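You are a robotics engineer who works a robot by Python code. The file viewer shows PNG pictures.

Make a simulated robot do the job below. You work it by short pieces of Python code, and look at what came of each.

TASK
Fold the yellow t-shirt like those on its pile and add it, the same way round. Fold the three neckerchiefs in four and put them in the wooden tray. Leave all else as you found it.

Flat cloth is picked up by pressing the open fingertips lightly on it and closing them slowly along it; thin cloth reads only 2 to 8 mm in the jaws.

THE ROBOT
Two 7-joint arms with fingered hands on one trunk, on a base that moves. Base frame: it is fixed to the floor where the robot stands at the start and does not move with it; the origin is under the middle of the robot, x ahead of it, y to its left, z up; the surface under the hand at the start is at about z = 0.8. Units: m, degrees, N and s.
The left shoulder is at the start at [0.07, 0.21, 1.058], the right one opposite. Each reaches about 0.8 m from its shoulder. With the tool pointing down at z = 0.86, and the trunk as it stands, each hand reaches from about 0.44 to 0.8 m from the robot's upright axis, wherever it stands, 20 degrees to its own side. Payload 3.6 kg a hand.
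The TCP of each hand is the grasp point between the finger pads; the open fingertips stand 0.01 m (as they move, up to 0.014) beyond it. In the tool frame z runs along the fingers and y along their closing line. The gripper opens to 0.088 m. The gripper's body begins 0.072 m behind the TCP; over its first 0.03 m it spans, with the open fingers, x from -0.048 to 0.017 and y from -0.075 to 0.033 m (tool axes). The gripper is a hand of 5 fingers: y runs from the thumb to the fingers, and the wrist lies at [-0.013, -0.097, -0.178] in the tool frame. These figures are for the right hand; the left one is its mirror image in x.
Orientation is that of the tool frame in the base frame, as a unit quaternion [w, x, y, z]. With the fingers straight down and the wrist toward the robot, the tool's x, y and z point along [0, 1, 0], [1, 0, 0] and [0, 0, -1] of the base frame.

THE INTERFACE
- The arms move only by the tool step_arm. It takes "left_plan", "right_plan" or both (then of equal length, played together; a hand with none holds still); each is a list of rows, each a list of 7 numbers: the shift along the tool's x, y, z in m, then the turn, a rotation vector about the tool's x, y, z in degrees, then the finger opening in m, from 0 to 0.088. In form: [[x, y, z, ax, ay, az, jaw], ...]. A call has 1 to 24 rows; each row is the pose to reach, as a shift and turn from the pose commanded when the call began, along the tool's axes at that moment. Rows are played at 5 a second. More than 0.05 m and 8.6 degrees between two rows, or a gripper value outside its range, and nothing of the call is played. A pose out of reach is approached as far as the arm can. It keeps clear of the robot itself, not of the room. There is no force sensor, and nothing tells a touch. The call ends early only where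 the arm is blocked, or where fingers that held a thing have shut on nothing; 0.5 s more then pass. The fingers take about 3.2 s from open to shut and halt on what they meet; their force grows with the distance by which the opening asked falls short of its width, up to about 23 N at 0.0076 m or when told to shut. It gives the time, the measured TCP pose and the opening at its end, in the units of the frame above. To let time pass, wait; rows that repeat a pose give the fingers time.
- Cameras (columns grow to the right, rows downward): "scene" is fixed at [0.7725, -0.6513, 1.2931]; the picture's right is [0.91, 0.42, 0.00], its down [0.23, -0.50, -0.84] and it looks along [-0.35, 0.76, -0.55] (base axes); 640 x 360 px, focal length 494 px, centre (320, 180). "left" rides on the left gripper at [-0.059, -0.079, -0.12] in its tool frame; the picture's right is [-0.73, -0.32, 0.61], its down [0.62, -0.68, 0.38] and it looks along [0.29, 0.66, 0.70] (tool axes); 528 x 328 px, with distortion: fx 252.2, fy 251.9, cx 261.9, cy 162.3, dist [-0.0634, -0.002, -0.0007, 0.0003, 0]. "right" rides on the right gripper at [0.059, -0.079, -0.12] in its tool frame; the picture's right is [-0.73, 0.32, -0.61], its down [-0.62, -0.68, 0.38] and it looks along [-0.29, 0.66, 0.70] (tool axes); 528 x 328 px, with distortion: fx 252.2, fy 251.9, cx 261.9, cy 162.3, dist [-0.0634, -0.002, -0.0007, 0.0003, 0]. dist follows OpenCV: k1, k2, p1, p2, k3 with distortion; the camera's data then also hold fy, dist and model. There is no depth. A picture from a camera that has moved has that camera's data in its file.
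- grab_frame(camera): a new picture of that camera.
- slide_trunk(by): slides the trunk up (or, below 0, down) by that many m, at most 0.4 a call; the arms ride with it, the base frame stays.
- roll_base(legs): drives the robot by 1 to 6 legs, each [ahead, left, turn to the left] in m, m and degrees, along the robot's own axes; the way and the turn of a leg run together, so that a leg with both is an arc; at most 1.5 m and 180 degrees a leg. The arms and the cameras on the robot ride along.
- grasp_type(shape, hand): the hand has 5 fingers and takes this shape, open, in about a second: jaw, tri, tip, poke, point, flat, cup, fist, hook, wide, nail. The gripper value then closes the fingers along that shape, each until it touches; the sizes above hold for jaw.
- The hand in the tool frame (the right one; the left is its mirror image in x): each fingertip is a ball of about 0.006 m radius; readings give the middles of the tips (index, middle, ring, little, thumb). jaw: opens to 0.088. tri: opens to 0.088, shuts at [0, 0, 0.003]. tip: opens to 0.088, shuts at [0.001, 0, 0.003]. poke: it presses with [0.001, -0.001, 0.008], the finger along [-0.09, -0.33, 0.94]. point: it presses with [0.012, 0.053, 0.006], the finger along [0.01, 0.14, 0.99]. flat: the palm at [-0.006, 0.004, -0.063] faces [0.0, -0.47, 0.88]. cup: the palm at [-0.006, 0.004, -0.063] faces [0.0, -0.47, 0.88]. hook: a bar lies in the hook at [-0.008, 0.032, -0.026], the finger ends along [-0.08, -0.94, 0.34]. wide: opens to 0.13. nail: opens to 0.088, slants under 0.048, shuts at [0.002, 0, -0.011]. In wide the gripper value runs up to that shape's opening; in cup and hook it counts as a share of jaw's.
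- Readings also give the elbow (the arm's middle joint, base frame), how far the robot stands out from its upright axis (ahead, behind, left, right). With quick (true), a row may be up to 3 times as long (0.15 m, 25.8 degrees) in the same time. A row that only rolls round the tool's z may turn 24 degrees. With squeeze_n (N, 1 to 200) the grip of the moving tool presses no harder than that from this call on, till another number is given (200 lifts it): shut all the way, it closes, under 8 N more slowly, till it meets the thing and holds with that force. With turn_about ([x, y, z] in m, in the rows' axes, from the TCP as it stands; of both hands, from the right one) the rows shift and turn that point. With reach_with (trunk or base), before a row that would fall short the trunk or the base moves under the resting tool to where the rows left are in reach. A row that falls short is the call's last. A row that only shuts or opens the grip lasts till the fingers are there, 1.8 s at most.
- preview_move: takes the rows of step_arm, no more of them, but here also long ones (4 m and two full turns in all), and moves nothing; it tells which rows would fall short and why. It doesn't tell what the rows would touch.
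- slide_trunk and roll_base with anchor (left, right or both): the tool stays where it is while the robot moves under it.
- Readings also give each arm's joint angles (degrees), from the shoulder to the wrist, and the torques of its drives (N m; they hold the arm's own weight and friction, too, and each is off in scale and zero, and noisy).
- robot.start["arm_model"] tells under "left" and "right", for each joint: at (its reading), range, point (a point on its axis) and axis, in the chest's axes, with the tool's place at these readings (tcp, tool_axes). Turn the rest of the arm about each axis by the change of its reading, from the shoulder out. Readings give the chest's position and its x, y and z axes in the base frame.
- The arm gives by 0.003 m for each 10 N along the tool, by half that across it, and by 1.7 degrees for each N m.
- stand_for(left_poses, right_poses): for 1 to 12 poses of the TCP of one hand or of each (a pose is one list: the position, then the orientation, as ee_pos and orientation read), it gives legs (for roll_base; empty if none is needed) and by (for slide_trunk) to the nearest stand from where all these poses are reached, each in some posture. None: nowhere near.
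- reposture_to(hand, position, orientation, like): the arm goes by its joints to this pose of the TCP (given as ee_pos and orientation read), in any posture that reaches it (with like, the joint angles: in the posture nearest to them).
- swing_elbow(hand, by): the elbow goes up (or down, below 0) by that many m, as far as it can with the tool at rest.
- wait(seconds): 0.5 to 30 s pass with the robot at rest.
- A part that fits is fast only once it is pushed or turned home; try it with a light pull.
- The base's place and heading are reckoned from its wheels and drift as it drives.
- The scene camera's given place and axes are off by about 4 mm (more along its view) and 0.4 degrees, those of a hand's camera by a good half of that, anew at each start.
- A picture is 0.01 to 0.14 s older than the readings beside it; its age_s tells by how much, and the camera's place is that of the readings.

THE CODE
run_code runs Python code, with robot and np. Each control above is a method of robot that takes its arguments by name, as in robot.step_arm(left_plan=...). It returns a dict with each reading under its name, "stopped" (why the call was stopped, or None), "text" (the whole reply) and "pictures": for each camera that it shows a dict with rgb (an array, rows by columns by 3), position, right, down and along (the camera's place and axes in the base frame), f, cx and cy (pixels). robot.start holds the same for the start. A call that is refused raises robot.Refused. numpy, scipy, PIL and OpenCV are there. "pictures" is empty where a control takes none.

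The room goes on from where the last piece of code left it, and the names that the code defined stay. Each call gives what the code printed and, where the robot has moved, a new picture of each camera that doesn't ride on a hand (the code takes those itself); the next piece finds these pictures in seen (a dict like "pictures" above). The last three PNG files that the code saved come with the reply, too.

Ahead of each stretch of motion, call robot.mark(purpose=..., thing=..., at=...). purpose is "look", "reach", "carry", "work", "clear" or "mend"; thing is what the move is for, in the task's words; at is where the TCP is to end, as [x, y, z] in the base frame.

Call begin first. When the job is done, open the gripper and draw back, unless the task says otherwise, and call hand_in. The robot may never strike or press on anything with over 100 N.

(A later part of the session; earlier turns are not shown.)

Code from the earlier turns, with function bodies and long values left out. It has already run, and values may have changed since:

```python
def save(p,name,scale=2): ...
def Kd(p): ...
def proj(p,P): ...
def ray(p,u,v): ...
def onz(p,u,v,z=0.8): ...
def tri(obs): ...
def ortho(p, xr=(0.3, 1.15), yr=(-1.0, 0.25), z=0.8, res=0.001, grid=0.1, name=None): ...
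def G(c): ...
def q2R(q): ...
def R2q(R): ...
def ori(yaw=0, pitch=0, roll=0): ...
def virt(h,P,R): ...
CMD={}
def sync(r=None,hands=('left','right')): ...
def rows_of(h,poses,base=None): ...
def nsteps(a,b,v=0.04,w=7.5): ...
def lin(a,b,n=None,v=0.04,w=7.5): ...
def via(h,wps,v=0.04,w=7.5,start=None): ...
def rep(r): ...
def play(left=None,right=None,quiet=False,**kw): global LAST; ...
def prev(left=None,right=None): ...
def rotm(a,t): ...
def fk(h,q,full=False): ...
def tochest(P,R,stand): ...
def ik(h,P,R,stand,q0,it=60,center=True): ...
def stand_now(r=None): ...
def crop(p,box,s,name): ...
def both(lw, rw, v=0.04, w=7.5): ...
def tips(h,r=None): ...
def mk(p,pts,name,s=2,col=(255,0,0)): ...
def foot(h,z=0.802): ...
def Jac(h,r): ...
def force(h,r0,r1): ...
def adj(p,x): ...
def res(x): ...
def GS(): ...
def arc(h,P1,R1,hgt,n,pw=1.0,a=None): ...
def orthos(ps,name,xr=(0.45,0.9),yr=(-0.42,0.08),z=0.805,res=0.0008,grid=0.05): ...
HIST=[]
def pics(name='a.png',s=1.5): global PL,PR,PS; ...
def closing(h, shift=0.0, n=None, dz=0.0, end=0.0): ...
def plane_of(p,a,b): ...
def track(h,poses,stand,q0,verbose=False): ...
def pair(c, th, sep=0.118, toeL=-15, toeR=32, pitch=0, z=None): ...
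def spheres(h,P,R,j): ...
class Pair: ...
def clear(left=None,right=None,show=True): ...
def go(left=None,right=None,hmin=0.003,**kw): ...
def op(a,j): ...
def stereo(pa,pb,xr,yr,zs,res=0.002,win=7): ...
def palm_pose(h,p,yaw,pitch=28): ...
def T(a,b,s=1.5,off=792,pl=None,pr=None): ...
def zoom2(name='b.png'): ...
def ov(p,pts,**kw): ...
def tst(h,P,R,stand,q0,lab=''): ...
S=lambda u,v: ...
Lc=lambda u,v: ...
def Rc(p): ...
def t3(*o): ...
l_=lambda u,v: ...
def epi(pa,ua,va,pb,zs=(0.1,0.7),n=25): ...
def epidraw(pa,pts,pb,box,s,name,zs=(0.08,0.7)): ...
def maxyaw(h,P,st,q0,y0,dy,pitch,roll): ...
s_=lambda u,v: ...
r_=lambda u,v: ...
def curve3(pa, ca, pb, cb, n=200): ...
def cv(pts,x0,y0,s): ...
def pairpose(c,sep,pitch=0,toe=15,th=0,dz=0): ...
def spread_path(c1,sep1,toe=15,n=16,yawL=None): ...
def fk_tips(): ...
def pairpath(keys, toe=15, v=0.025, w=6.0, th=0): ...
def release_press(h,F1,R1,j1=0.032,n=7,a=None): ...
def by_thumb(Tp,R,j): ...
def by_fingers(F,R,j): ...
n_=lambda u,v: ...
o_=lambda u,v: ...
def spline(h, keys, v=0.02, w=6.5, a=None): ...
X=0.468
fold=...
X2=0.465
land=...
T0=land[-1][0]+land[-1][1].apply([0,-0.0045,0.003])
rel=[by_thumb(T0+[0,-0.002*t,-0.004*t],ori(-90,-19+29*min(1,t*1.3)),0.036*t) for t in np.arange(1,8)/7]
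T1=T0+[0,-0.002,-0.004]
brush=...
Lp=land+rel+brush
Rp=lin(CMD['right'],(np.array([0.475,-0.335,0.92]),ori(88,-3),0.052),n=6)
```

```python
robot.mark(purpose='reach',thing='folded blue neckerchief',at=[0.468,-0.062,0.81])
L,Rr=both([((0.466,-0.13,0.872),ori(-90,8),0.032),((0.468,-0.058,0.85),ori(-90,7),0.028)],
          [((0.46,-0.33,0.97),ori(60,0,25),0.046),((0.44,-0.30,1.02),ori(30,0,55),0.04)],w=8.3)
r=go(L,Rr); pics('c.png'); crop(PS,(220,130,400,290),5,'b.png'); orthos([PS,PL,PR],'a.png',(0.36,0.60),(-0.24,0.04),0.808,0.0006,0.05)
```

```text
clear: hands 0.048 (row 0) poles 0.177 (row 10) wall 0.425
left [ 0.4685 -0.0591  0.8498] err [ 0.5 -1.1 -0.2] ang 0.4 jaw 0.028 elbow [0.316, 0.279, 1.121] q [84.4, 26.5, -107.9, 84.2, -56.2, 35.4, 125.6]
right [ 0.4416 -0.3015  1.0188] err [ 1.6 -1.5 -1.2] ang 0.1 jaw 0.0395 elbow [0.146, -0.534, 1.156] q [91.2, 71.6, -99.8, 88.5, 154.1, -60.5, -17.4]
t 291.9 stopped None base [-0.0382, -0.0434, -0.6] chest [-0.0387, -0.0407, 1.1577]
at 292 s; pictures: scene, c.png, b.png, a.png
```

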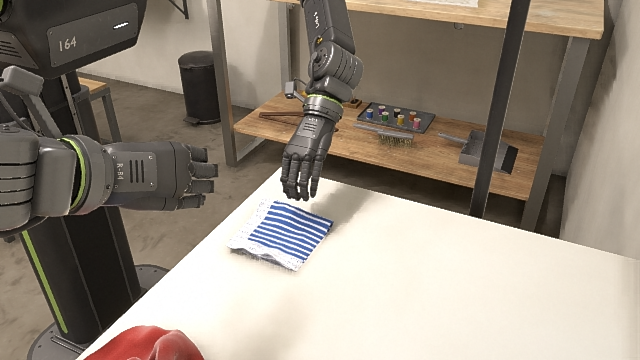

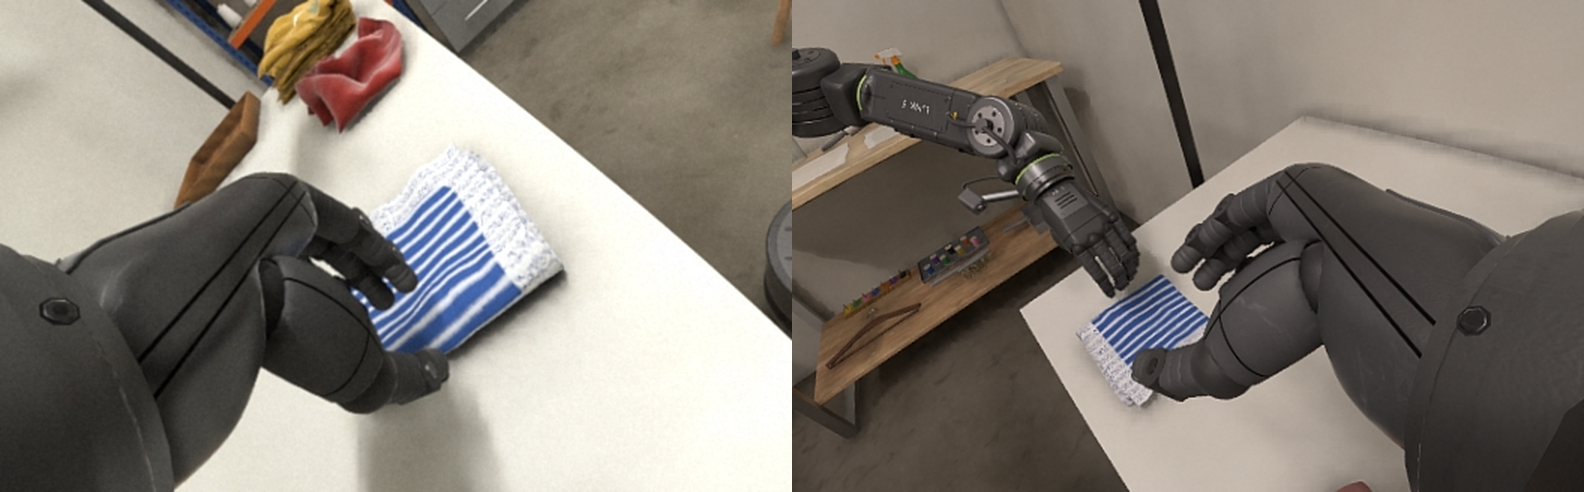

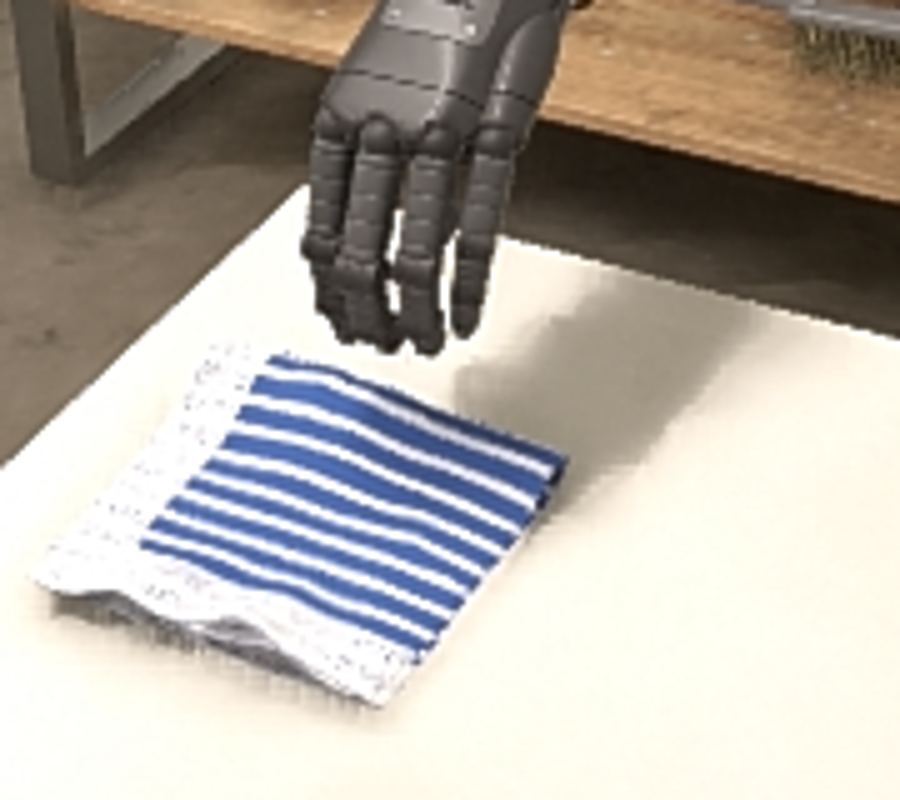

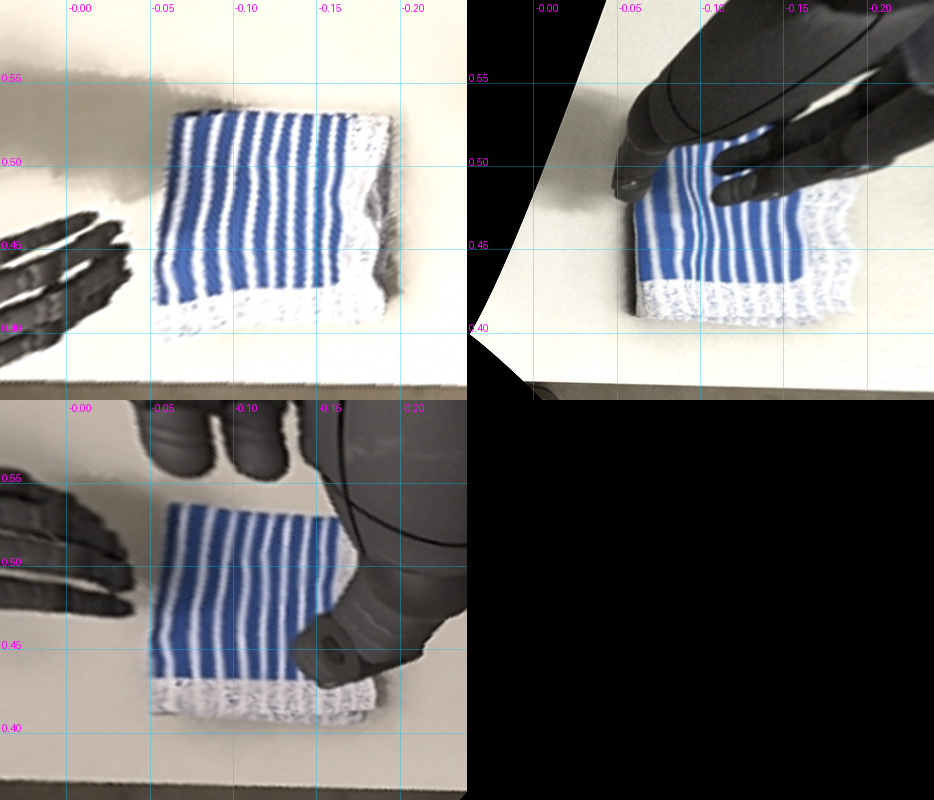

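```python
def by_two(Tp,Fp,roll=0):
    Tp=np.array(Tp,float);Fp=np.array(Fp,float); d=Fp-Tp; s=np.linalg.norm(d)
    yaw=np.degrees(np.arctan2(d[1],d[0])); pitch=np.degrees(np.arcsin(d[2]/s)); R=ori(yaw,pitch,roll)
    return ((Tp+Fp)/2-R.apply([0,0,0.0033]),R,max(0.0,s-0.0125))
def scoop(c,u,out=0.012,inn=0.025,zt=0.8062,zf=0.8105,n=6,pend=24):
    # c: point on the edge (x,y); u: unit direction into the cloth
    c=np.array(c,float);u=np.array(u,float); P=lambda s,z:[*(c+u*s),z]; o=[]
    sE=0.0125*np.cos(np.radians(pend))
    for t in np.arange(0,n+1)/n:
        f=inn-0.003*t; th=-out+(inn-0.003-sE+out)*t
        o.append(by_two(P(th,zt),P(f,zf+(zt+0.0125*np.sin(np.radians(pend))-zf)*t)))
    o[-1]=(o[-1][0],o[-1][1],0.0)
    return o
sc=scoop((0.468,-0.062),(0,-1))
for p,R,j in sc: print(p.round(4),np.degrees(np.arcsin(R.apply([0,1,0])[2])).round(1),round(j,4))
down=lin(CMD['left'],(sc[0][0]+[0,0,0.012],sc[0][1],sc[0][2]),n=2)+[(sc[0][0]+[0,0,0.004],sc[0][1],sc[0][2]),sc[0]]
r=go(down+sc[1:]+[sc[-1]],None); pics('c.png'); crop(PS,(220,130,400,290),5,'b.png')
```

```text
[ 0.468  -0.0681  0.8116] 6.6 0.0247
[ 0.468  -0.0697  0.8117] 7.7 0.0205
[ 0.468  -0.0712  0.8117] 9.1 0.0163
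[ 0.468  -0.0728  0.8118] 11.0 0.0122
[ 0.468  -0.0743  0.8118] 13.6 0.008
[ 0.468  -0.0757  0.8118] 17.5 0.0039
[ 0.468  -0.0769  0.8118] 24.0 0.0
clear: hands 0.207 (row 0) poles 0.177 (row 7) wall 0.434
left [ 0.4679 -0.0777  0.8122] err [-0.1 -0.8  0.4] ang 0.3 jaw 0.0053 elbow [0.288, 0.284, 1.033] q [64.0, 27.6, -90.4, 75.7, -45.0, 37.0, 99.5]
right [ 0.4409 -0.3014  1.0189] err [ 0.9 -1.4 -1.1] ang 0.2 jaw 0.0395 elbow [0.146, -0.534, 1.155] q [91.2, 71.6, -99.8, 88.6, 154.2, -60.5, -17.4]
t 294.7 stopped None base [-0.0382, -0.0434, -0.6] chest [-0.0393, -0.0407, 1.1577]
at 295 s; pictures: scene, c.png, b.png
```

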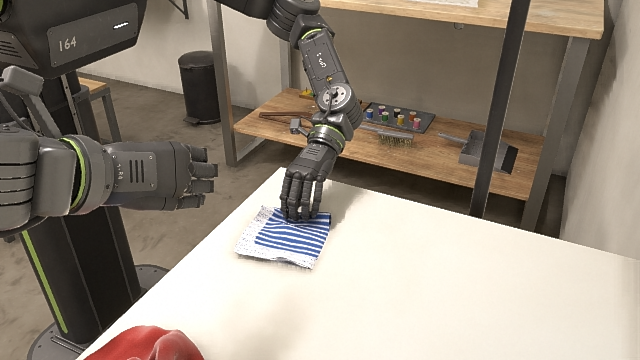

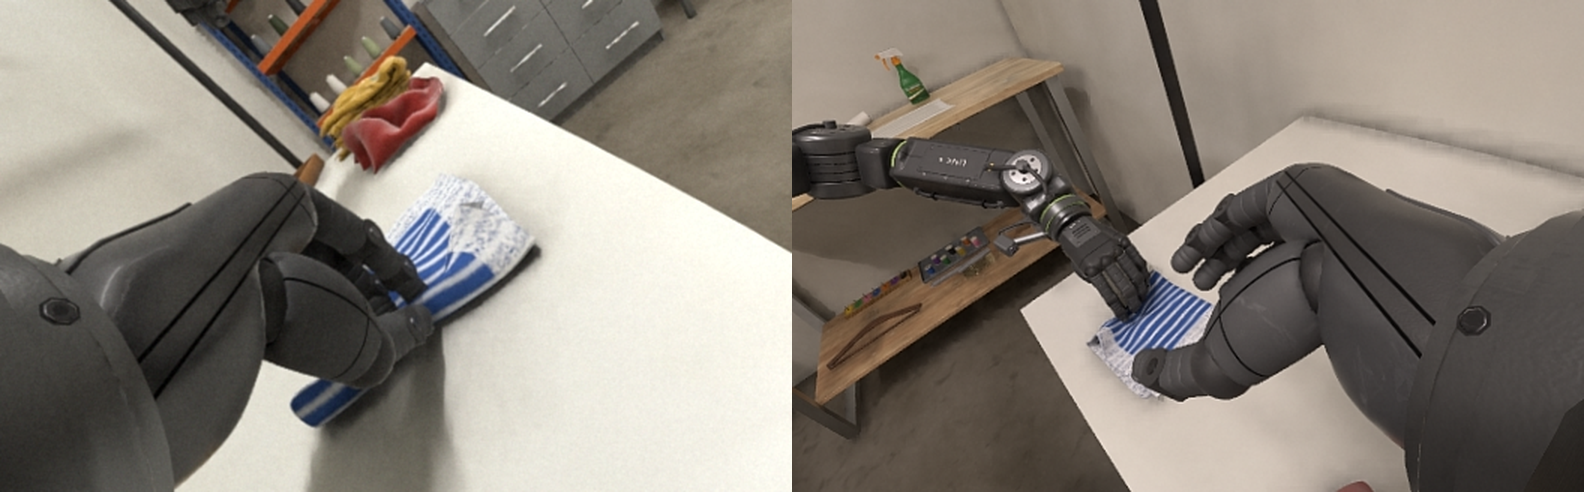

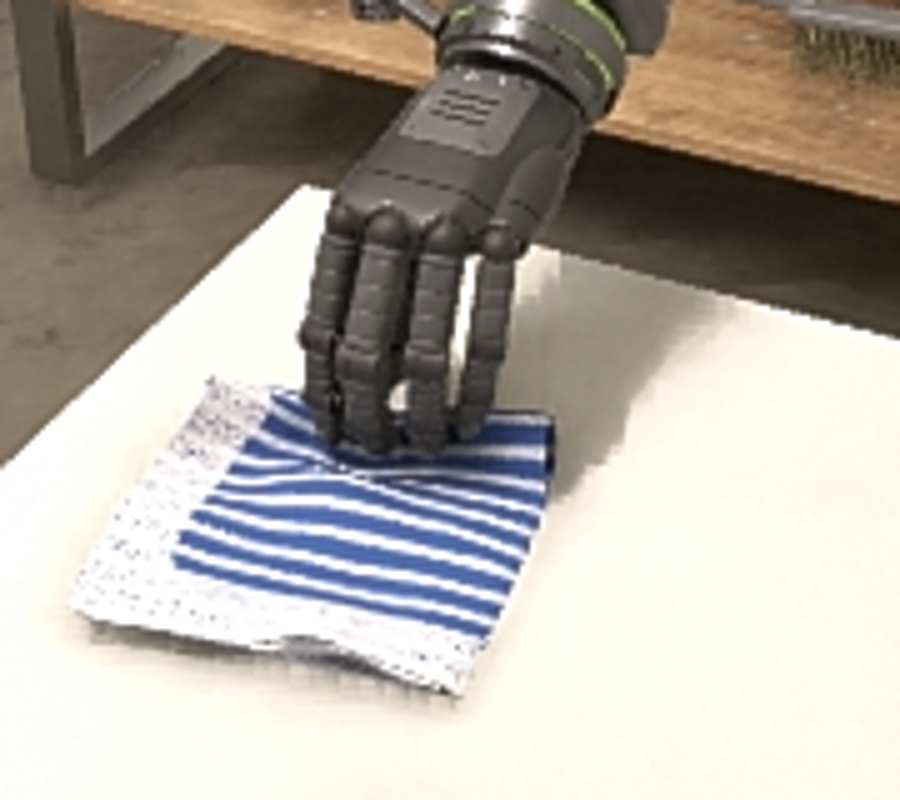

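```python
robot.mark(purpose='carry',thing='folded blue neckerchief',at=[0.757,-0.64,0.83])
g=CMD['left'][0]
Lp=spline('left',[(g,(-90,24,0),0),(g+[0,-0.004,0.03],(-90,30,0),0),(g+[0.01,-0.02,0.10],(-90,36,0),0),((0.52,-0.07,1.0),(-92,38,0),0)],v=0.025)
r=go(Lp,None); pics('c.png'); crop(PS,(220,30,440,250),4,'b.png')
```

```text
clear: hands 0.171 (row 6) poles 0.128 (row 9) wall 0.374
left [ 0.5204 -0.0714  1.0002] err [ 0.4 -1.4  0.2] ang 0.5 jaw 0.0049 elbow [0.304, 0.293, 1.089] q [74.7, 29.5, -78.2, 73.4, -33.6, 50.4, 103.1]
right [ 0.441  -0.3012  1.0189] err [ 1.  -1.2 -1.1] ang 0.2 jaw 0.0395 elbow [0.146, -0.534, 1.156] q [91.2, 71.7, -99.8, 88.7, 154.2, -60.5, -17.4]
t 297.5 stopped None base [-0.0382, -0.0434, -0.6] chest [-0.0387, -0.0405, 1.1577]
at 298 s; pictures: scene, c.png, b.png
```

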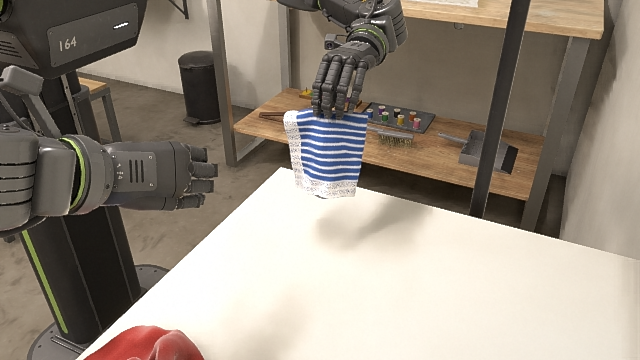

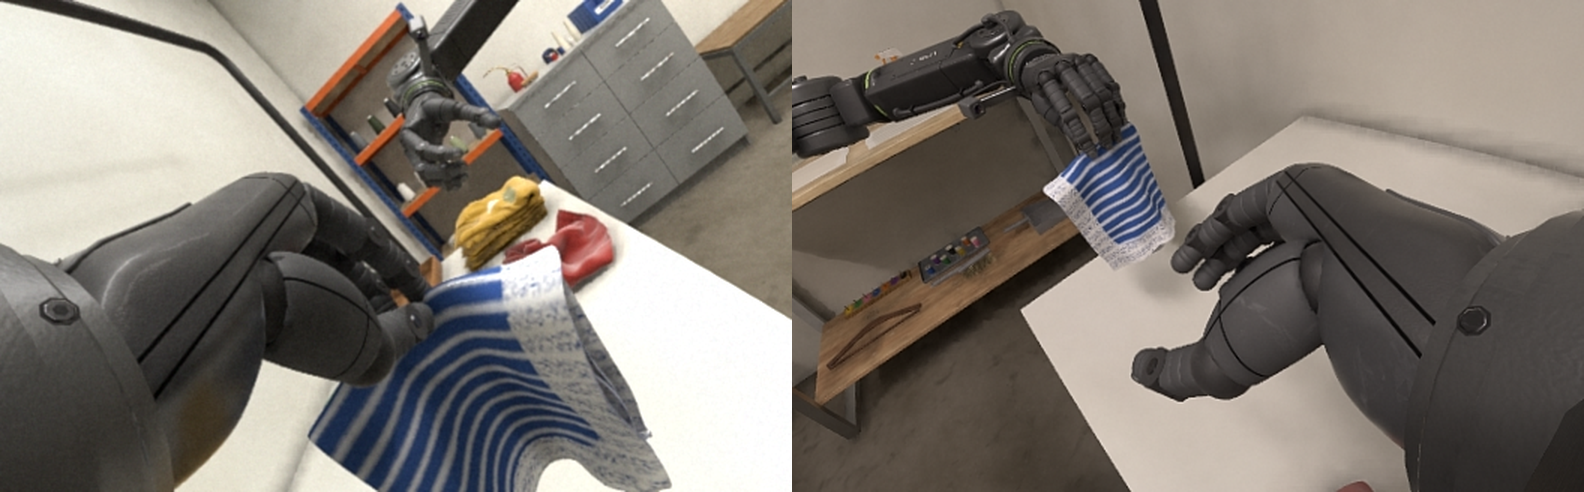

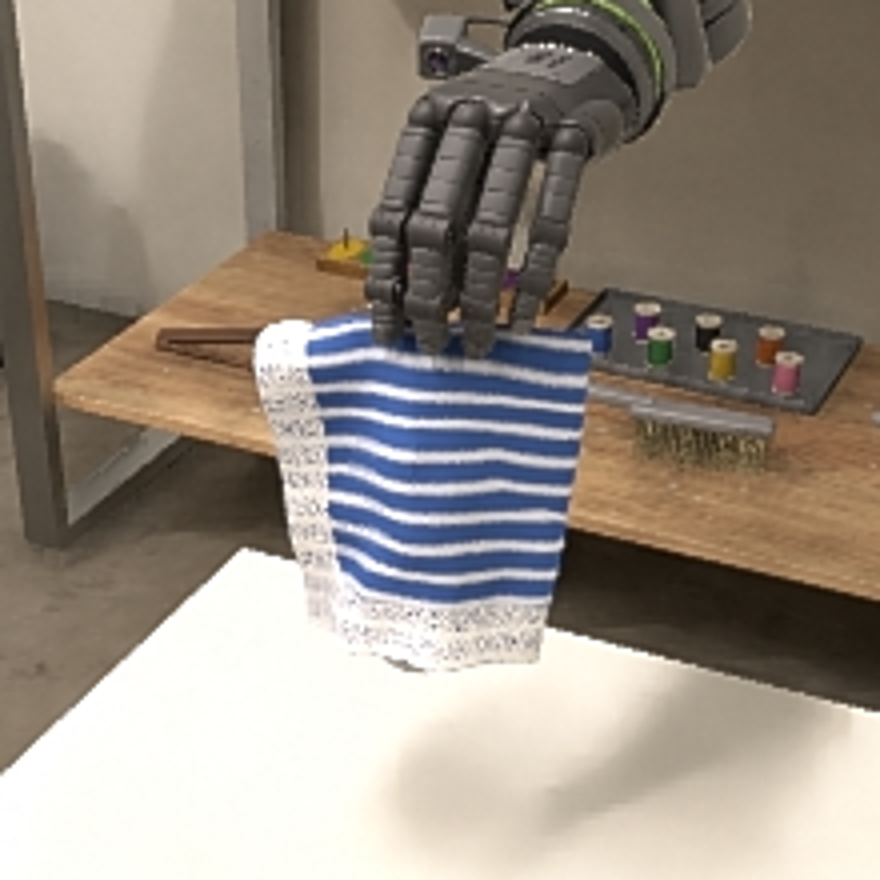

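```python
s_=lambda u,v:(PS,)+cv([(u,v)],220,30,4)[0]
pr_=lambda u,v:(PR,(u-792)/1.5,v/1.5); pl_=lambda u,v:(PL,u/1.5,v/1.5)
print('top near',t3(s_(258,330),pr_(1045,187)),t3(pl_(557,247),pr_(1045,187)))
print('top far',t3(s_(588,335),pr_(1130,125)),t3(s_(588,335),pl_(310,437)))
print('bot near',t3(s_(308,625),pr_(1115,268)),t3(pl_(650,435),pr_(1115,268)))
print('bot far',t3(s_(540,660),pr_(1175,225)))
print('bot mid',t3(s_(400,660),pr_(1150,252)))
# shelf foot on the floor from the left camera
for u,v in [(440,255),(620,222),(748,143)]: print(onz(PL,u/1.5,v/1.5,0.0).round(2))
```

```text
top near (array([ 0.4612, -0.0884,  0.9983]), 0.0025) (array([ 0.4626, -0.063 ,  0.9895]), 0.0027)
top far (array([ 0.5724, -0.054 ,  0.9991]), 0.0026) (array([ 0.5688, -0.0402,  0.9961]), 0.001)
bot near (array([ 0.4811, -0.0903,  0.8808]), 0.0034) (array([ 0.4811, -0.0801,  0.8767]), 0.0022)
bot far (array([ 0.5701, -0.0794,  0.8776]), 0.0023)
bot mid (array([ 0.5219, -0.0965,  0.8777]), 0.0011)
[ 1.24 -3.87  0.  ]
[ 0.01 -2.01  0.  ]
[-0.65 -1.85  0.  ]
at 298 s; pictures: none, as the robot has not moved
```

```python
Rp=via('right',[((0.385,-0.275,1.03),ori(20,0,70),0.04)])
Lp=via('left',[((0.53,-0.10,1.0),ori(-95,42),0)])
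sh=np.array([0.198,-0.557,0])
clear([(p+sh,R,j) for p,R,j in Lp],[(p+sh,R,j) for p,R,j in Rp])
r=go(Lp,Rp)
r=robot.roll_base(legs=[[0.205,-0.555,0.0]]); LAST=r; sync(); rep(r)
pics('c.png')
```

```text
clear: hands 0.168 (row 0) poles 0.030 (row 0) wall 0.153
clear: hands 0.168 (row 0) poles 0.099 (row 0) wall 0.351
left [ 0.5303 -0.1017  0.9993] err [ 0.3 -1.7 -0.7] ang 0.2 jaw 0.0049 elbow [0.315, 0.255, 1.079] q [73.0, 21.9, -75.6, 63.3, -31.0, 55.5, 97.5]
right [ 0.3863 -0.277   1.0289] err [ 1.3 -2.  -1.1] ang 0.3 jaw 0.0395 elbow [0.079, -0.554, 1.145] q [78.6, 84.5, -92.2, 107.5, 165.0, -47.0, -15.3]
t 299.9 stopped None base [-0.0382, -0.0434, -0.6] chest [-0.039, -0.041, 1.1577]
left [ 0.7291 -0.6699  0.9999] err [0. 0. 0.] ang 0.0 jaw 0.0049 elbow [0.514, -0.315, 1.079] q [73.0, 22.1, -75.5, 63.5, -31.0, 55.5, 97.5]
right [ 0.5855 -0.8457  1.0299] err [0. 0. 0.] ang 0.0 jaw 0.0395 elbow [0.28, -1.125, 1.145] q [78.7, 84.5, -92.2, 107.6, 164.9, -47.0, -15.2]
t 303.6 stopped None base [0.1551, -0.6122, -0.5] chest [0.1599, -0.6112, 1.1577]
at 304 s; pictures: scene, c.png
```

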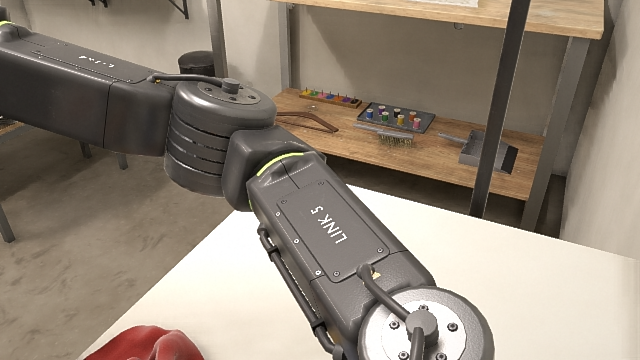

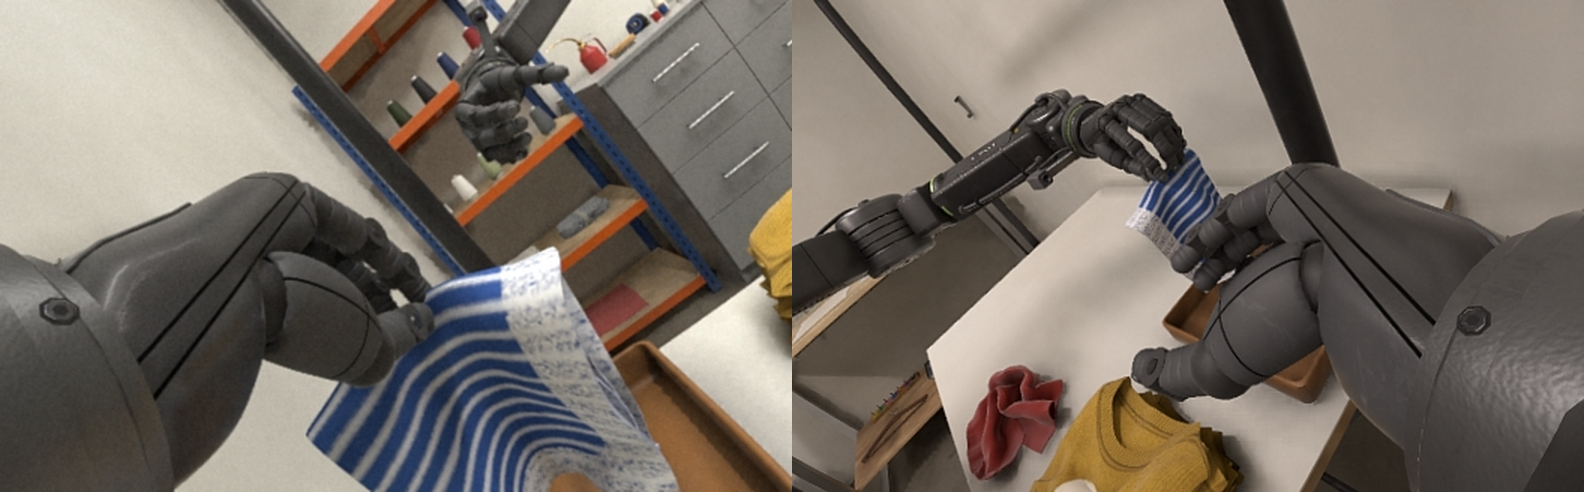

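```python
idx=[i for i,h in enumerate(HIST) if abs(h[0]['position'][2]-1.25)<0.12]; print(len(HIST),idx)
for i in range(len(HIST)-32,len(HIST)): print(i,HIST[i][0]['position'].round(2),HIST[i][1]['position'].round(2))
print(t3(pl_(648,343),pr_(1312,395)) if False else '')
orthos([PL,PR],'a.png',(0.60,0.92),(-0.86,-0.54),0.83,0.0006,0.05)
```

```text
79 [27, 28, 50, 51, 52, 53, 54, 55, 56, 57, 58, 59, 60, 61, 62, 63, 64, 65]
47 [ 0.55 -0.34  0.93] [ 0.54 -0.67  0.97]
48 [ 0.55 -0.34  0.93] [ 0.54 -0.67  0.97]
49 [ 0.55 -0.35  1.02] [ 0.54 -0.67  1.06]
50 [ 0.53 -0.37  1.32] [ 0.51 -0.78  1.08]
51 [ 0.46 -0.03  1.32] [ 0.43 -0.44  1.08]
52 [ 0.46 -0.03  1.32] [ 0.43 -0.44  1.08]
53 [ 0.43 -0.15  1.29] [ 0.44 -0.43  1.07]
54 [ 0.43 -0.15  1.29] [ 0.44 -0.42  1.07]
55 [0.49 0.03 1.29] [ 0.44 -0.42  1.07]
56 [0.49 0.03 1.29] [ 0.54 -0.3   1.1 ]
57 [0.49 0.03 1.29] [ 0.53 -0.25  1.1 ]
58 [0.49 0.03 1.29] [ 0.53 -0.25  1.1 ]
59 [0.49 0.03 1.29] [ 0.48 -0.25  1.1 ]
60 [0.49 0.03 1.29] [ 0.48 -0.29  1.1 ]
61 [0.49 0.03 1.29] [ 0.44 -0.23  1.17]
62 [0.49 0.03 1.29] [ 0.46 -0.25  1.11]
63 [0.49 0.03 1.29] [ 0.46 -0.25  1.09]
64 [0.35 0.01 1.2 ] [ 0.35 -0.08  1.2 ]
65 [0.35 0.01 1.2 ] [ 0.35 -0.07  1.2 ]
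66 [0.55 0.   0.99] [ 0.55 -0.09  0.99]
67 [0.33 0.   0.9 ] [ 0.33 -0.09  0.9 ]
68 [0.34 0.01 0.93] [ 0.34 -0.1   0.93]
69 [0.31 0.03 0.99] [ 0.31 -0.11  0.99]
70 [0.41 0.22 0.83] [ 0.41 -0.39  1.03]
71 [0.41 0.19 0.84] [ 0.41 -0.39  1.03]
72 [0.41 0.06 1.01] [ 0.41 -0.39  1.03]
73 [ 0.41 -0.11  0.99] [ 0.41 -0.39  1.03]
74 [ 0.41 -0.11  0.96] [ 0.42 -0.41  1.04]
75 [0.41 0.03 0.96] [ 0.41 -0.4   1.14]
76 [0.41 0.04 0.89] [ 0.41 -0.4   1.14]
77 [0.47 0.07 1.05] [ 0.41 -0.4   1.14]
78 [ 0.68 -0.53  1.04] [ 0.55 -0.96  1.13]
at 304 s; pictures: a.png
```

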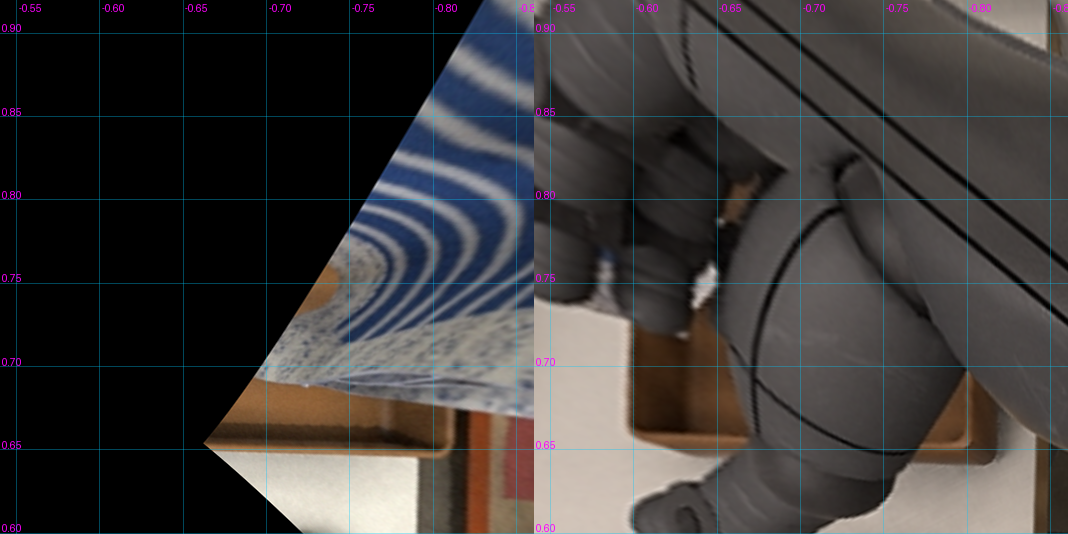

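```python
orthos([HIST[51][0],HIST[50][0],HIST[50][1],HIST[49][1]],'a.png',(0.60,0.98),(-0.86,-0.34),0.83,0.0008,0.05)
print(t3((PL,648/1.5,343/1.5),(PR,(1303-792)/1.5,388/1.5)))
```

```text
(array([ 0.6496, -0.8027,  0.8302]), 0.0026)
at 304 s; pictures: a.png
```

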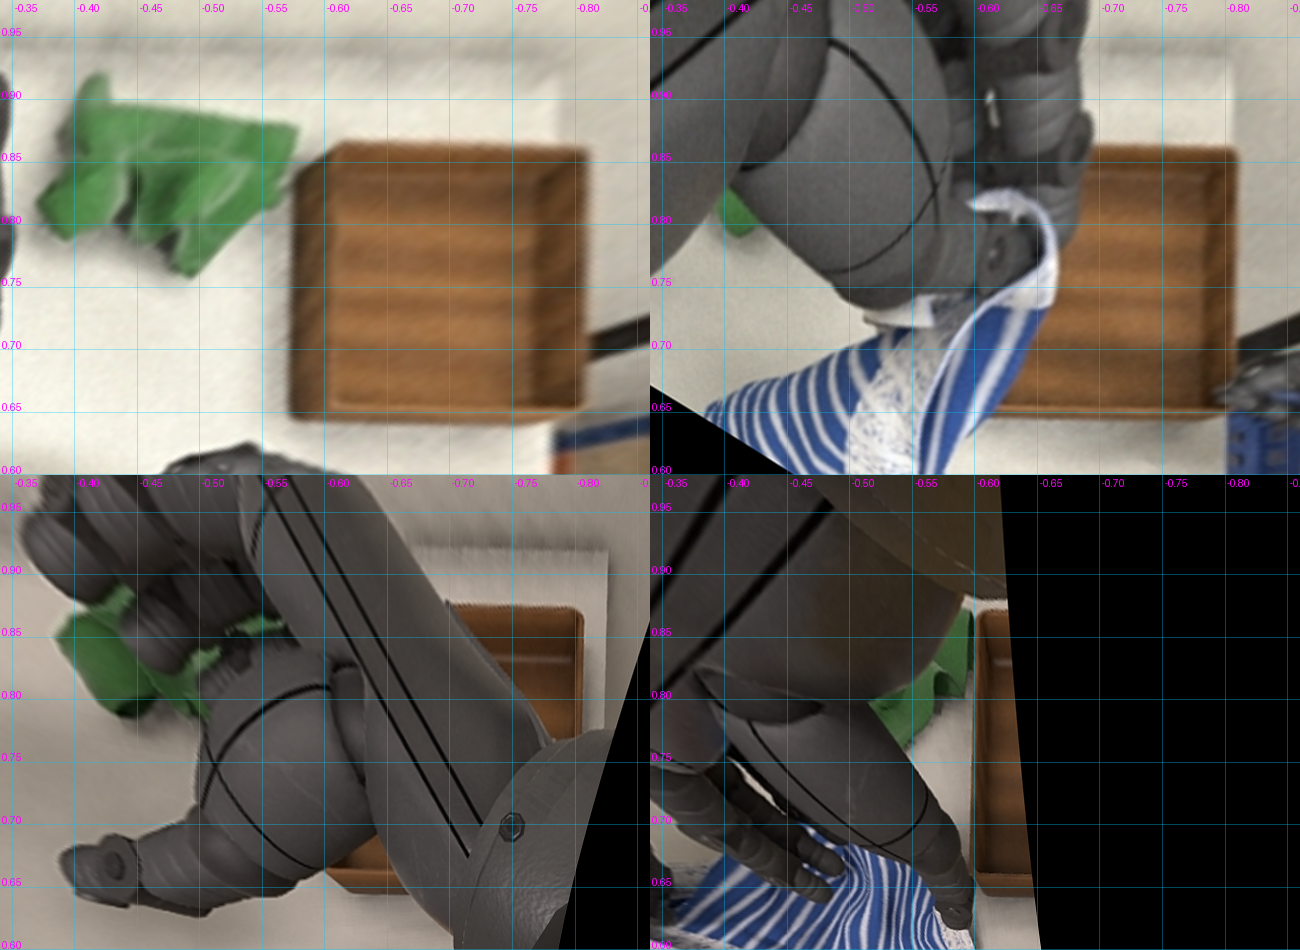

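```python
Yw=-99; XT=0.758
lay=spline('left',[(CMD['left'][0],(-95,42,0),0),((0.752,-0.735,0.975),(Yw,40,0),0),((XT,-0.748,0.945),(Yw,38,0),0),((XT,-0.733,0.918),(Yw,36,0),0),((XT,-0.70,0.89),(Yw,32,0),0),((XT,-0.672,0.858),(Yw,24,0),0)],v=0.016)
o=track('left',lay,stand_now(),LAST['left_joint angles']); print([x[0].round() for x in o[::4]],min(x[3] for x in o),max(x[1] for x in o))
r=go(lay,None); pics('c.png')
```

```text
[array([ 75.,  18., -80.,  58., -26.,  57.,  94.]), array([ 77.,   3., -83.,  35., -23.,  66.,  88.]), array([ 75., -13., -78.,   5., -29.,  77.,  80.]), array([ 73., -10., -80.,   4., -32.,  79.,  77.]), array([ 72.,  -7., -83.,   8., -38.,  76.,  79.])] 2.054425749887443 0.00911282580037998
clear: hands 0.136 (row 6) poles 0.065 (row 0) wall 0.107
Traceback (most recent call last):
  File "code133", line 4, in <module>
    r=go(lay,None); pics('c.png')
  File "code56", line 22, in go
    assert 'every row is in reach' in t,t
           ^^^^^^^^^^^^^^^^^^^^^^^^^^^^
AssertionError: left hand would fall short: row 8, 9, 10, 11, 12, 13, 14, 15, 16 (row 8: the arm is stretched; short by 0.013 m and 1.0 degrees; the last pose is in reach with the trunk moved by -0.05 m; with reach_with the robot looks for a place from which the rows are in reach)
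left fingertips at the last pose, as now bent (base frame): [[0.749, -0.682, 0.858], [0.766, -0.684, 0.858], [0.78, -0.68, 0.859], [0.794, -0.679, 0.868], [0.755, -0.671, 0.857]]
at 306 s; pictures: scene
```

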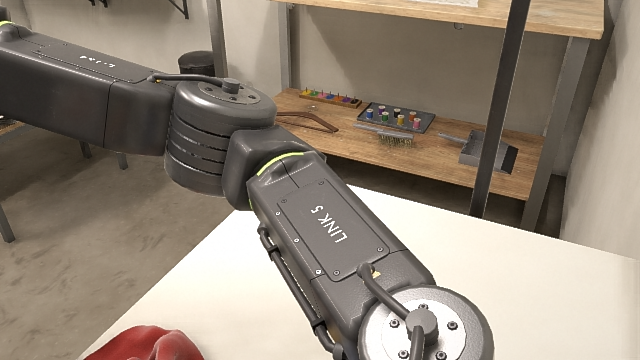

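```python
st=stand_now(); st2=(st[0],st[1],st[2],st[3]-0.075)
lay=spline('left',[((XT,-0.748,0.945),(Yw,36,0),0),((XT,-0.733,0.918),(Yw,34,0),0),((XT,-0.70,0.89),(Yw,30,0),0),((XT,-0.672,0.858),(Yw,24,0),0)],v=0.016)
o=track('left',lay+[(np.array([XT,-0.655,0.826]),ori(Yw,12),0),(np.array([XT,-0.655,0.826]),ori(Yw,-10),0)],st2,LAST['left_joint angles']); print([x[0].round() for x in o[::3]],min(x[3] for x in o),max(x[1] for x in o))
if max(x[1] for x in o)<0.001:
    r=go(via('left',[((XT,-0.748,1.02),ori(Yw,36),0)],v=0.022),None)
    r=robot.slide_trunk(by=-0.075); LAST=r; sync(); rep(r)
    pics('c.png')
```

```text
[array([ 82.,  -3., -83.,  25., -28.,  70.,  93.]), array([ 81.,   0., -85.,  29., -28.,  69.,  92.]), array([ 80.,   5., -88.,  34., -30.,  68.,  92.]), array([ 80.,   7., -90.,  36., -33.,  67.,  92.])] 11.093653971353746 0.00016681921107425905
clear: hands 0.131 (row 3) poles 0.065 (row 0) wall 0.107
left [ 0.7593 -0.7503  1.0196] err [ 1.3 -2.3 -0.4] ang 0.1 jaw 0.0049 elbow [0.532, -0.448, 1.122] q [82.1, -2.8, -77.7, 27.5, -32.4, 69.6, 95.0]
right [ 0.5864 -0.848   1.029 ] err [ 0.9 -2.3 -0.9] ang 0.0 jaw 0.0395 elbow [0.28, -1.125, 1.145] q [78.6, 84.5, -92.1, 107.6, 164.9, -47.0, -15.2]
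t 306.9 stopped None base [0.1552, -0.6124, -0.5] chest [0.1606, -0.6139, 1.1577]
left [ 0.7597 -0.7505  0.945 ] err [0. 0. 0.] ang 0.0 jaw 0.0049 elbow [0.532, -0.45, 1.049] q [82.8, -3.1, -80.0, 26.7, -29.9, 69.5, 94.4]
right [ 0.5863 -0.8476  0.9547] err [0. 0. 0.] ang 0.0 jaw 0.0395 elbow [0.28, -1.125, 1.07] q [78.9, 84.5, -92.3, 107.5, 164.9, -47.0, -15.1]
t 308.5 stopped None base [0.1552, -0.6124, -0.5] chest [0.1603, -0.6133, 1.0825]
at 309 s; pictures: scene, c.png
```

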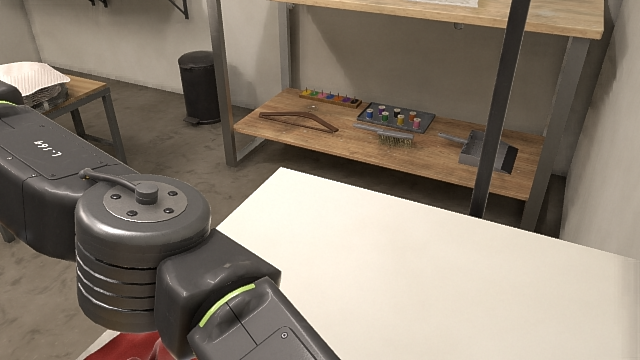

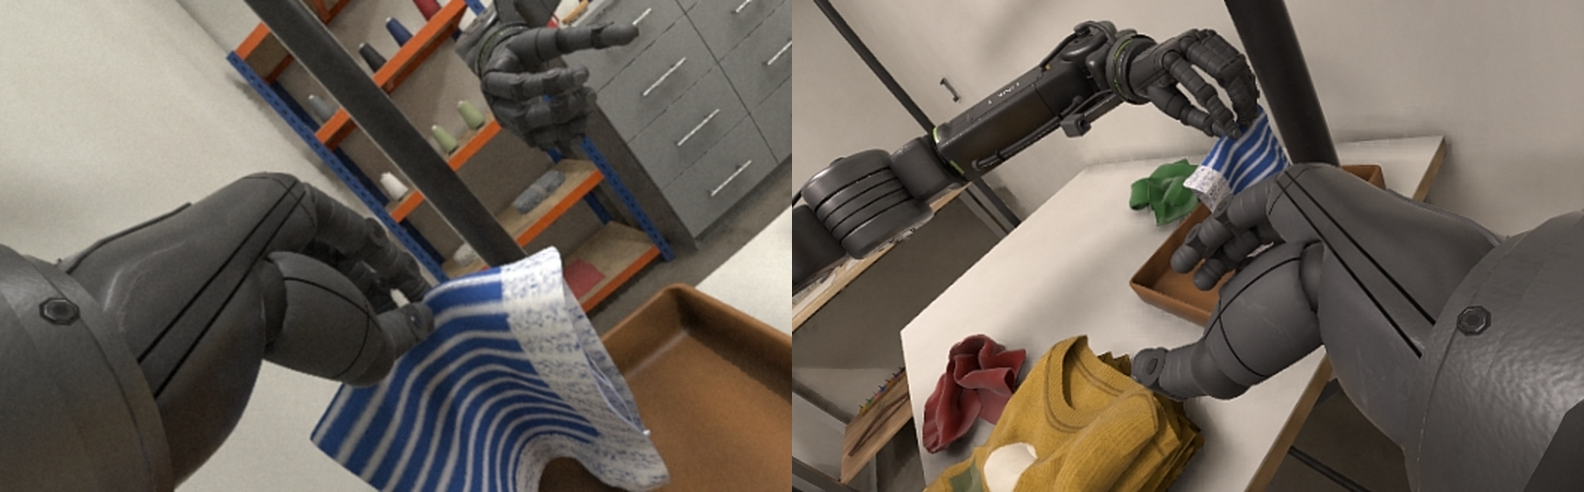

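```python
lay=spline('left',[(CMD['left'][0],(Yw,36,0),0),((XT,-0.748,0.931),(Yw,36,0),0),((XT,-0.725,0.916),(Yw,36,0),0),((XT,-0.695,0.89),(Yw,32,0),0),((XT,-0.670,0.858),(Yw,24,0),0)],v=0.014)
r=go(lay,None); pics('c.png'); orthos([PL,PR],'a.png',(0.60,0.92),(-0.86,-0.54),0.81,0.0006,0.05)
```

```text
clear: hands 0.130 (row 0) poles 0.065 (row 0) wall 0.107
left [ 0.7561 -0.6696  0.8576] err [-1.9  0.4 -0.4] ang 0.2 jaw 0.0049 elbow [0.531, -0.383, 1.024] q [78.7, 9.5, -86.6, 40.8, -36.8, 66.1, 94.7]
right [ 0.5866 -0.8476  0.9541] err [ 0.3  0.  -0.6] ang 0.2 jaw 0.0395 elbow [0.28, -1.125, 1.07] q [78.7, 84.4, -92.3, 107.4, 164.9, -47.1, -15.2]
t 312.5 stopped None base [0.1552, -0.6124, -0.5] chest [0.1604, -0.613, 1.0826]
at 312 s; pictures: scene, c.png, a.png
```

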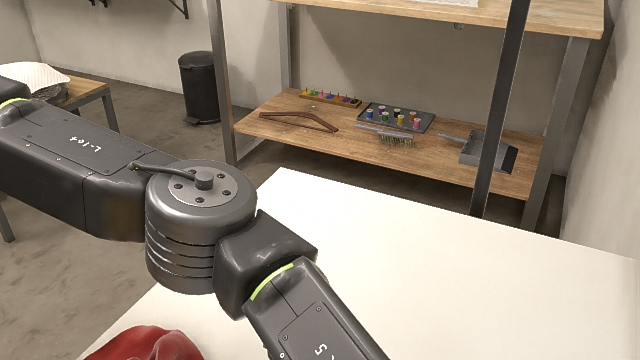

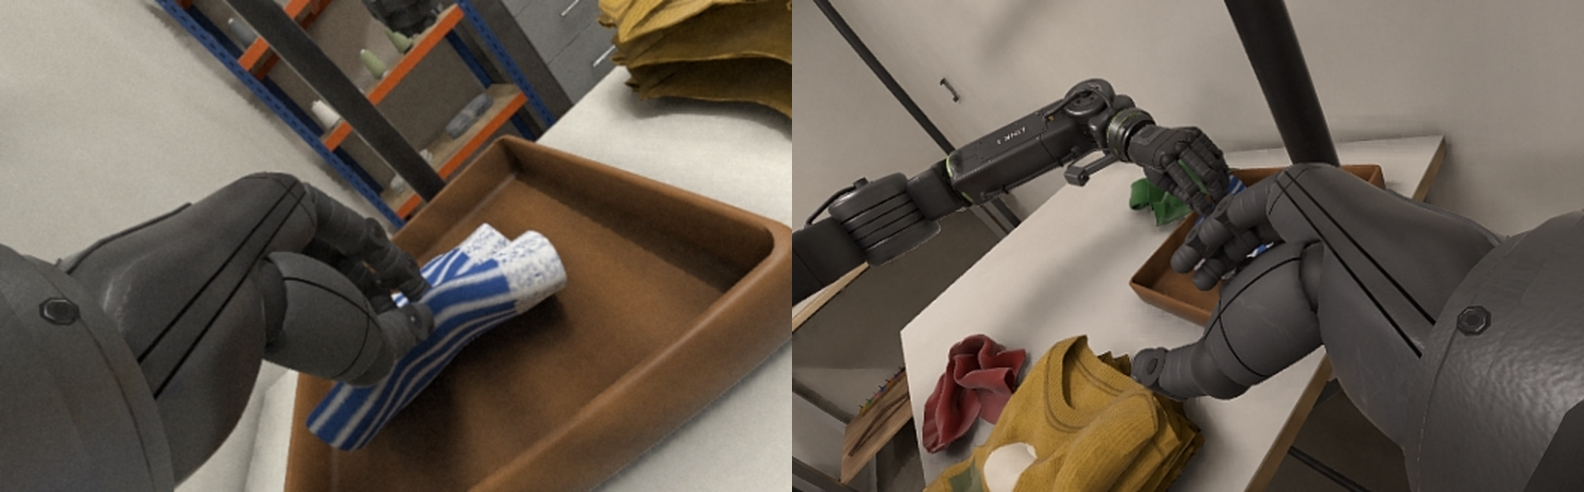

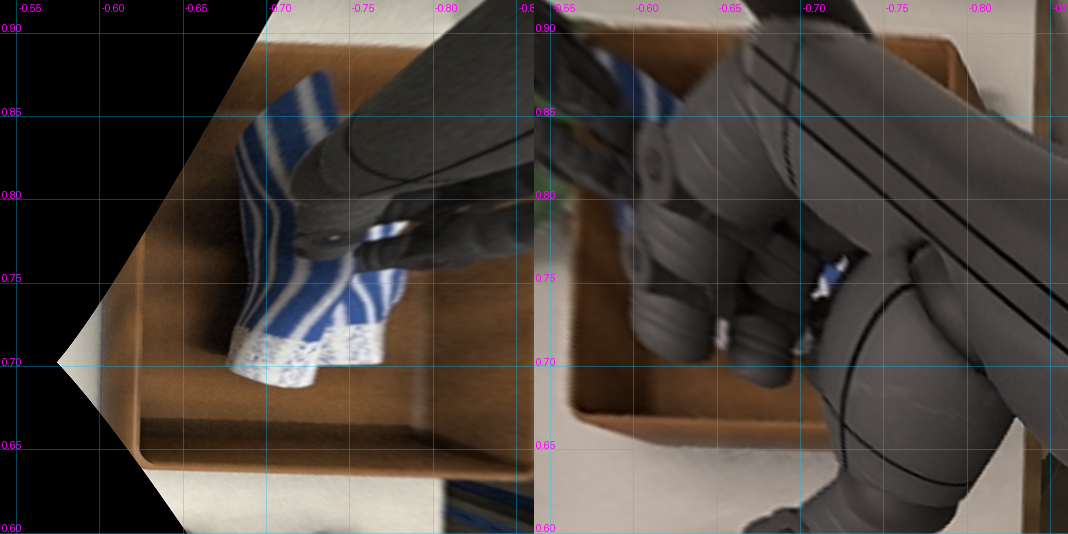

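```python
crop(PL,(240,120,400,280),6,'a.png'); crop(PR,(240,90,350,200),8,'b.png')
```

```text
at 312 s; pictures: a.png, b.png
```

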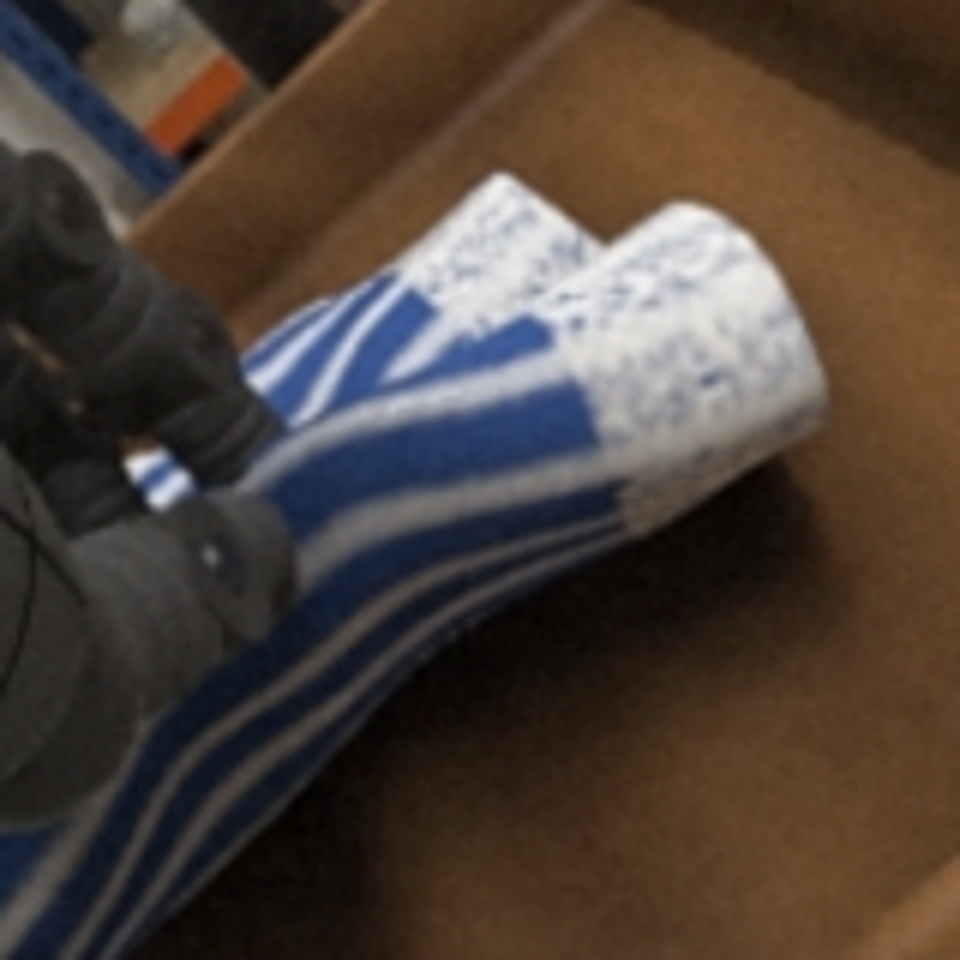

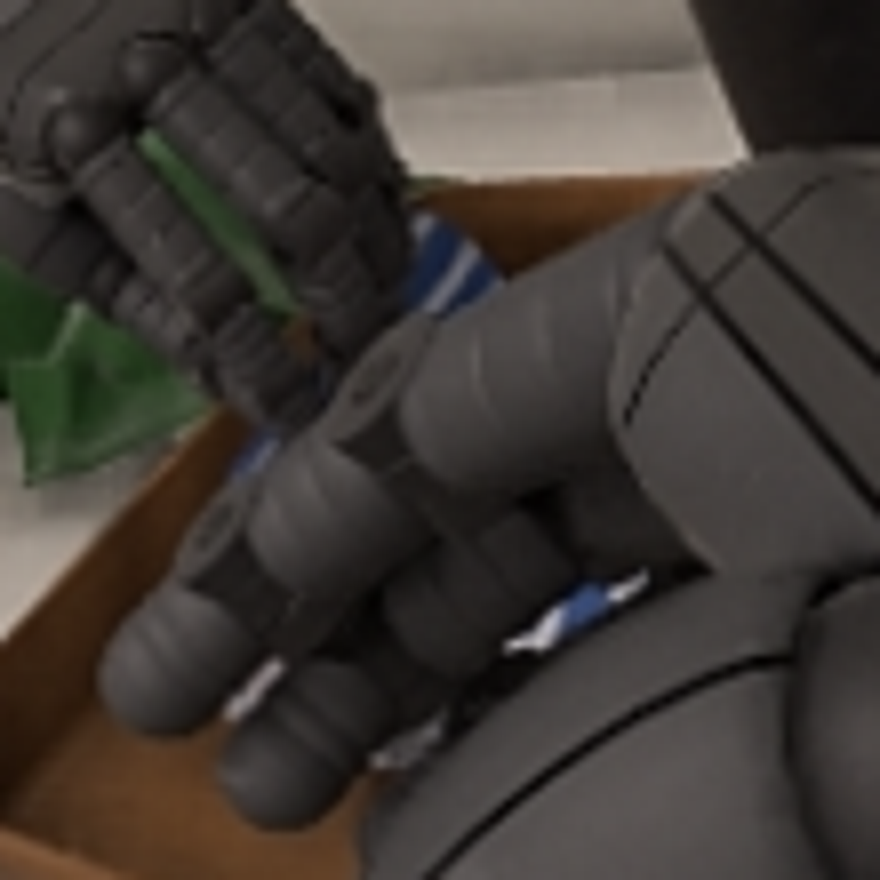

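```python
def campose(h,P,R):
    p0=PR if h=='right' else PL; P0=np.array(LAST[h+'_ee_pos']); R0_=q2R(LAST[h+'_orientation']); D=R*R0_.inv(); p=dict(p0)
    p['position']=np.array(P)+D.apply(np.array(p0['position'])-P0)
    for k in('right','down','along'): p[k]=D.apply(np.array(p0[k]))
    return p
pts=[[0.70,-0.77,0.81],[0.82,-0.77,0.81],[0.70,-0.65,0.81],[0.82,-0.65,0.81]]
for P,R in [((0.59,-0.86,0.95),ori(-15,0,70)),((0.60,-0.88,0.96),ori(-20,0,45)),((0.59,-0.86,0.95),ori(-5,0,40)),((0.60,-0.88,0.94),ori(0,-10,30))]:
    print((proj(campose('right',P,R),pts)*1.5+[792,0]).round().tolist(), clear(None,[(np.array(P),R,0.04)],False), ik('right',np.array(P),R,stand_now(),LAST['right_joint angles'])[1:])
```

```text
[[1180.0, 343.0], [1191.0, 258.0], [1080.0, 368.0], [1109.0, 287.0]] (np.float64(0.2224237752767987), np.float64(0.08442034656517307), np.float64(0.11145641855180571)) (np.float64(8.489481191032047e-07), np.float64(0.000258178555663229), np.float64(12.634337147823231))
[[1071.0, 328.0], [1091.0, 236.0], [947.0, 335.0], [990.0, 244.0]] (np.float64(0.24070941102659912), np.float64(0.0866566973016815), np.float64(0.11145641855180571)) (np.float64(4.566097307642087e-07), np.float64(0.00011748066907491818), np.float64(8.533183382609906))
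[[1114.0, 283.0], [1153.0, 201.0], [1000.0, 259.0], [1057.0, 186.0]] (np.float64(0.2171300173562748), np.float64(0.07651070030908545), np.float64(0.11145641855180571)) (np.float64(1.7813706477182814e-07), np.float64(4.555047978342758e-05), np.float64(12.388731858014012))
[[1087.0, 222.0], [1143.0, 134.0], [970.0, 178.0], [1041.0, 101.0]] (np.float64(0.21873441459406556), np.float64(0.06903928847103287), np.float64(0.11145641855180571)) (np.float64(2.6466808653724583e-08), np.float64(6.233760261674545e-06), np.float64(22.430285430822323))
at 312 s; pictures: none, as the robot has not moved
```

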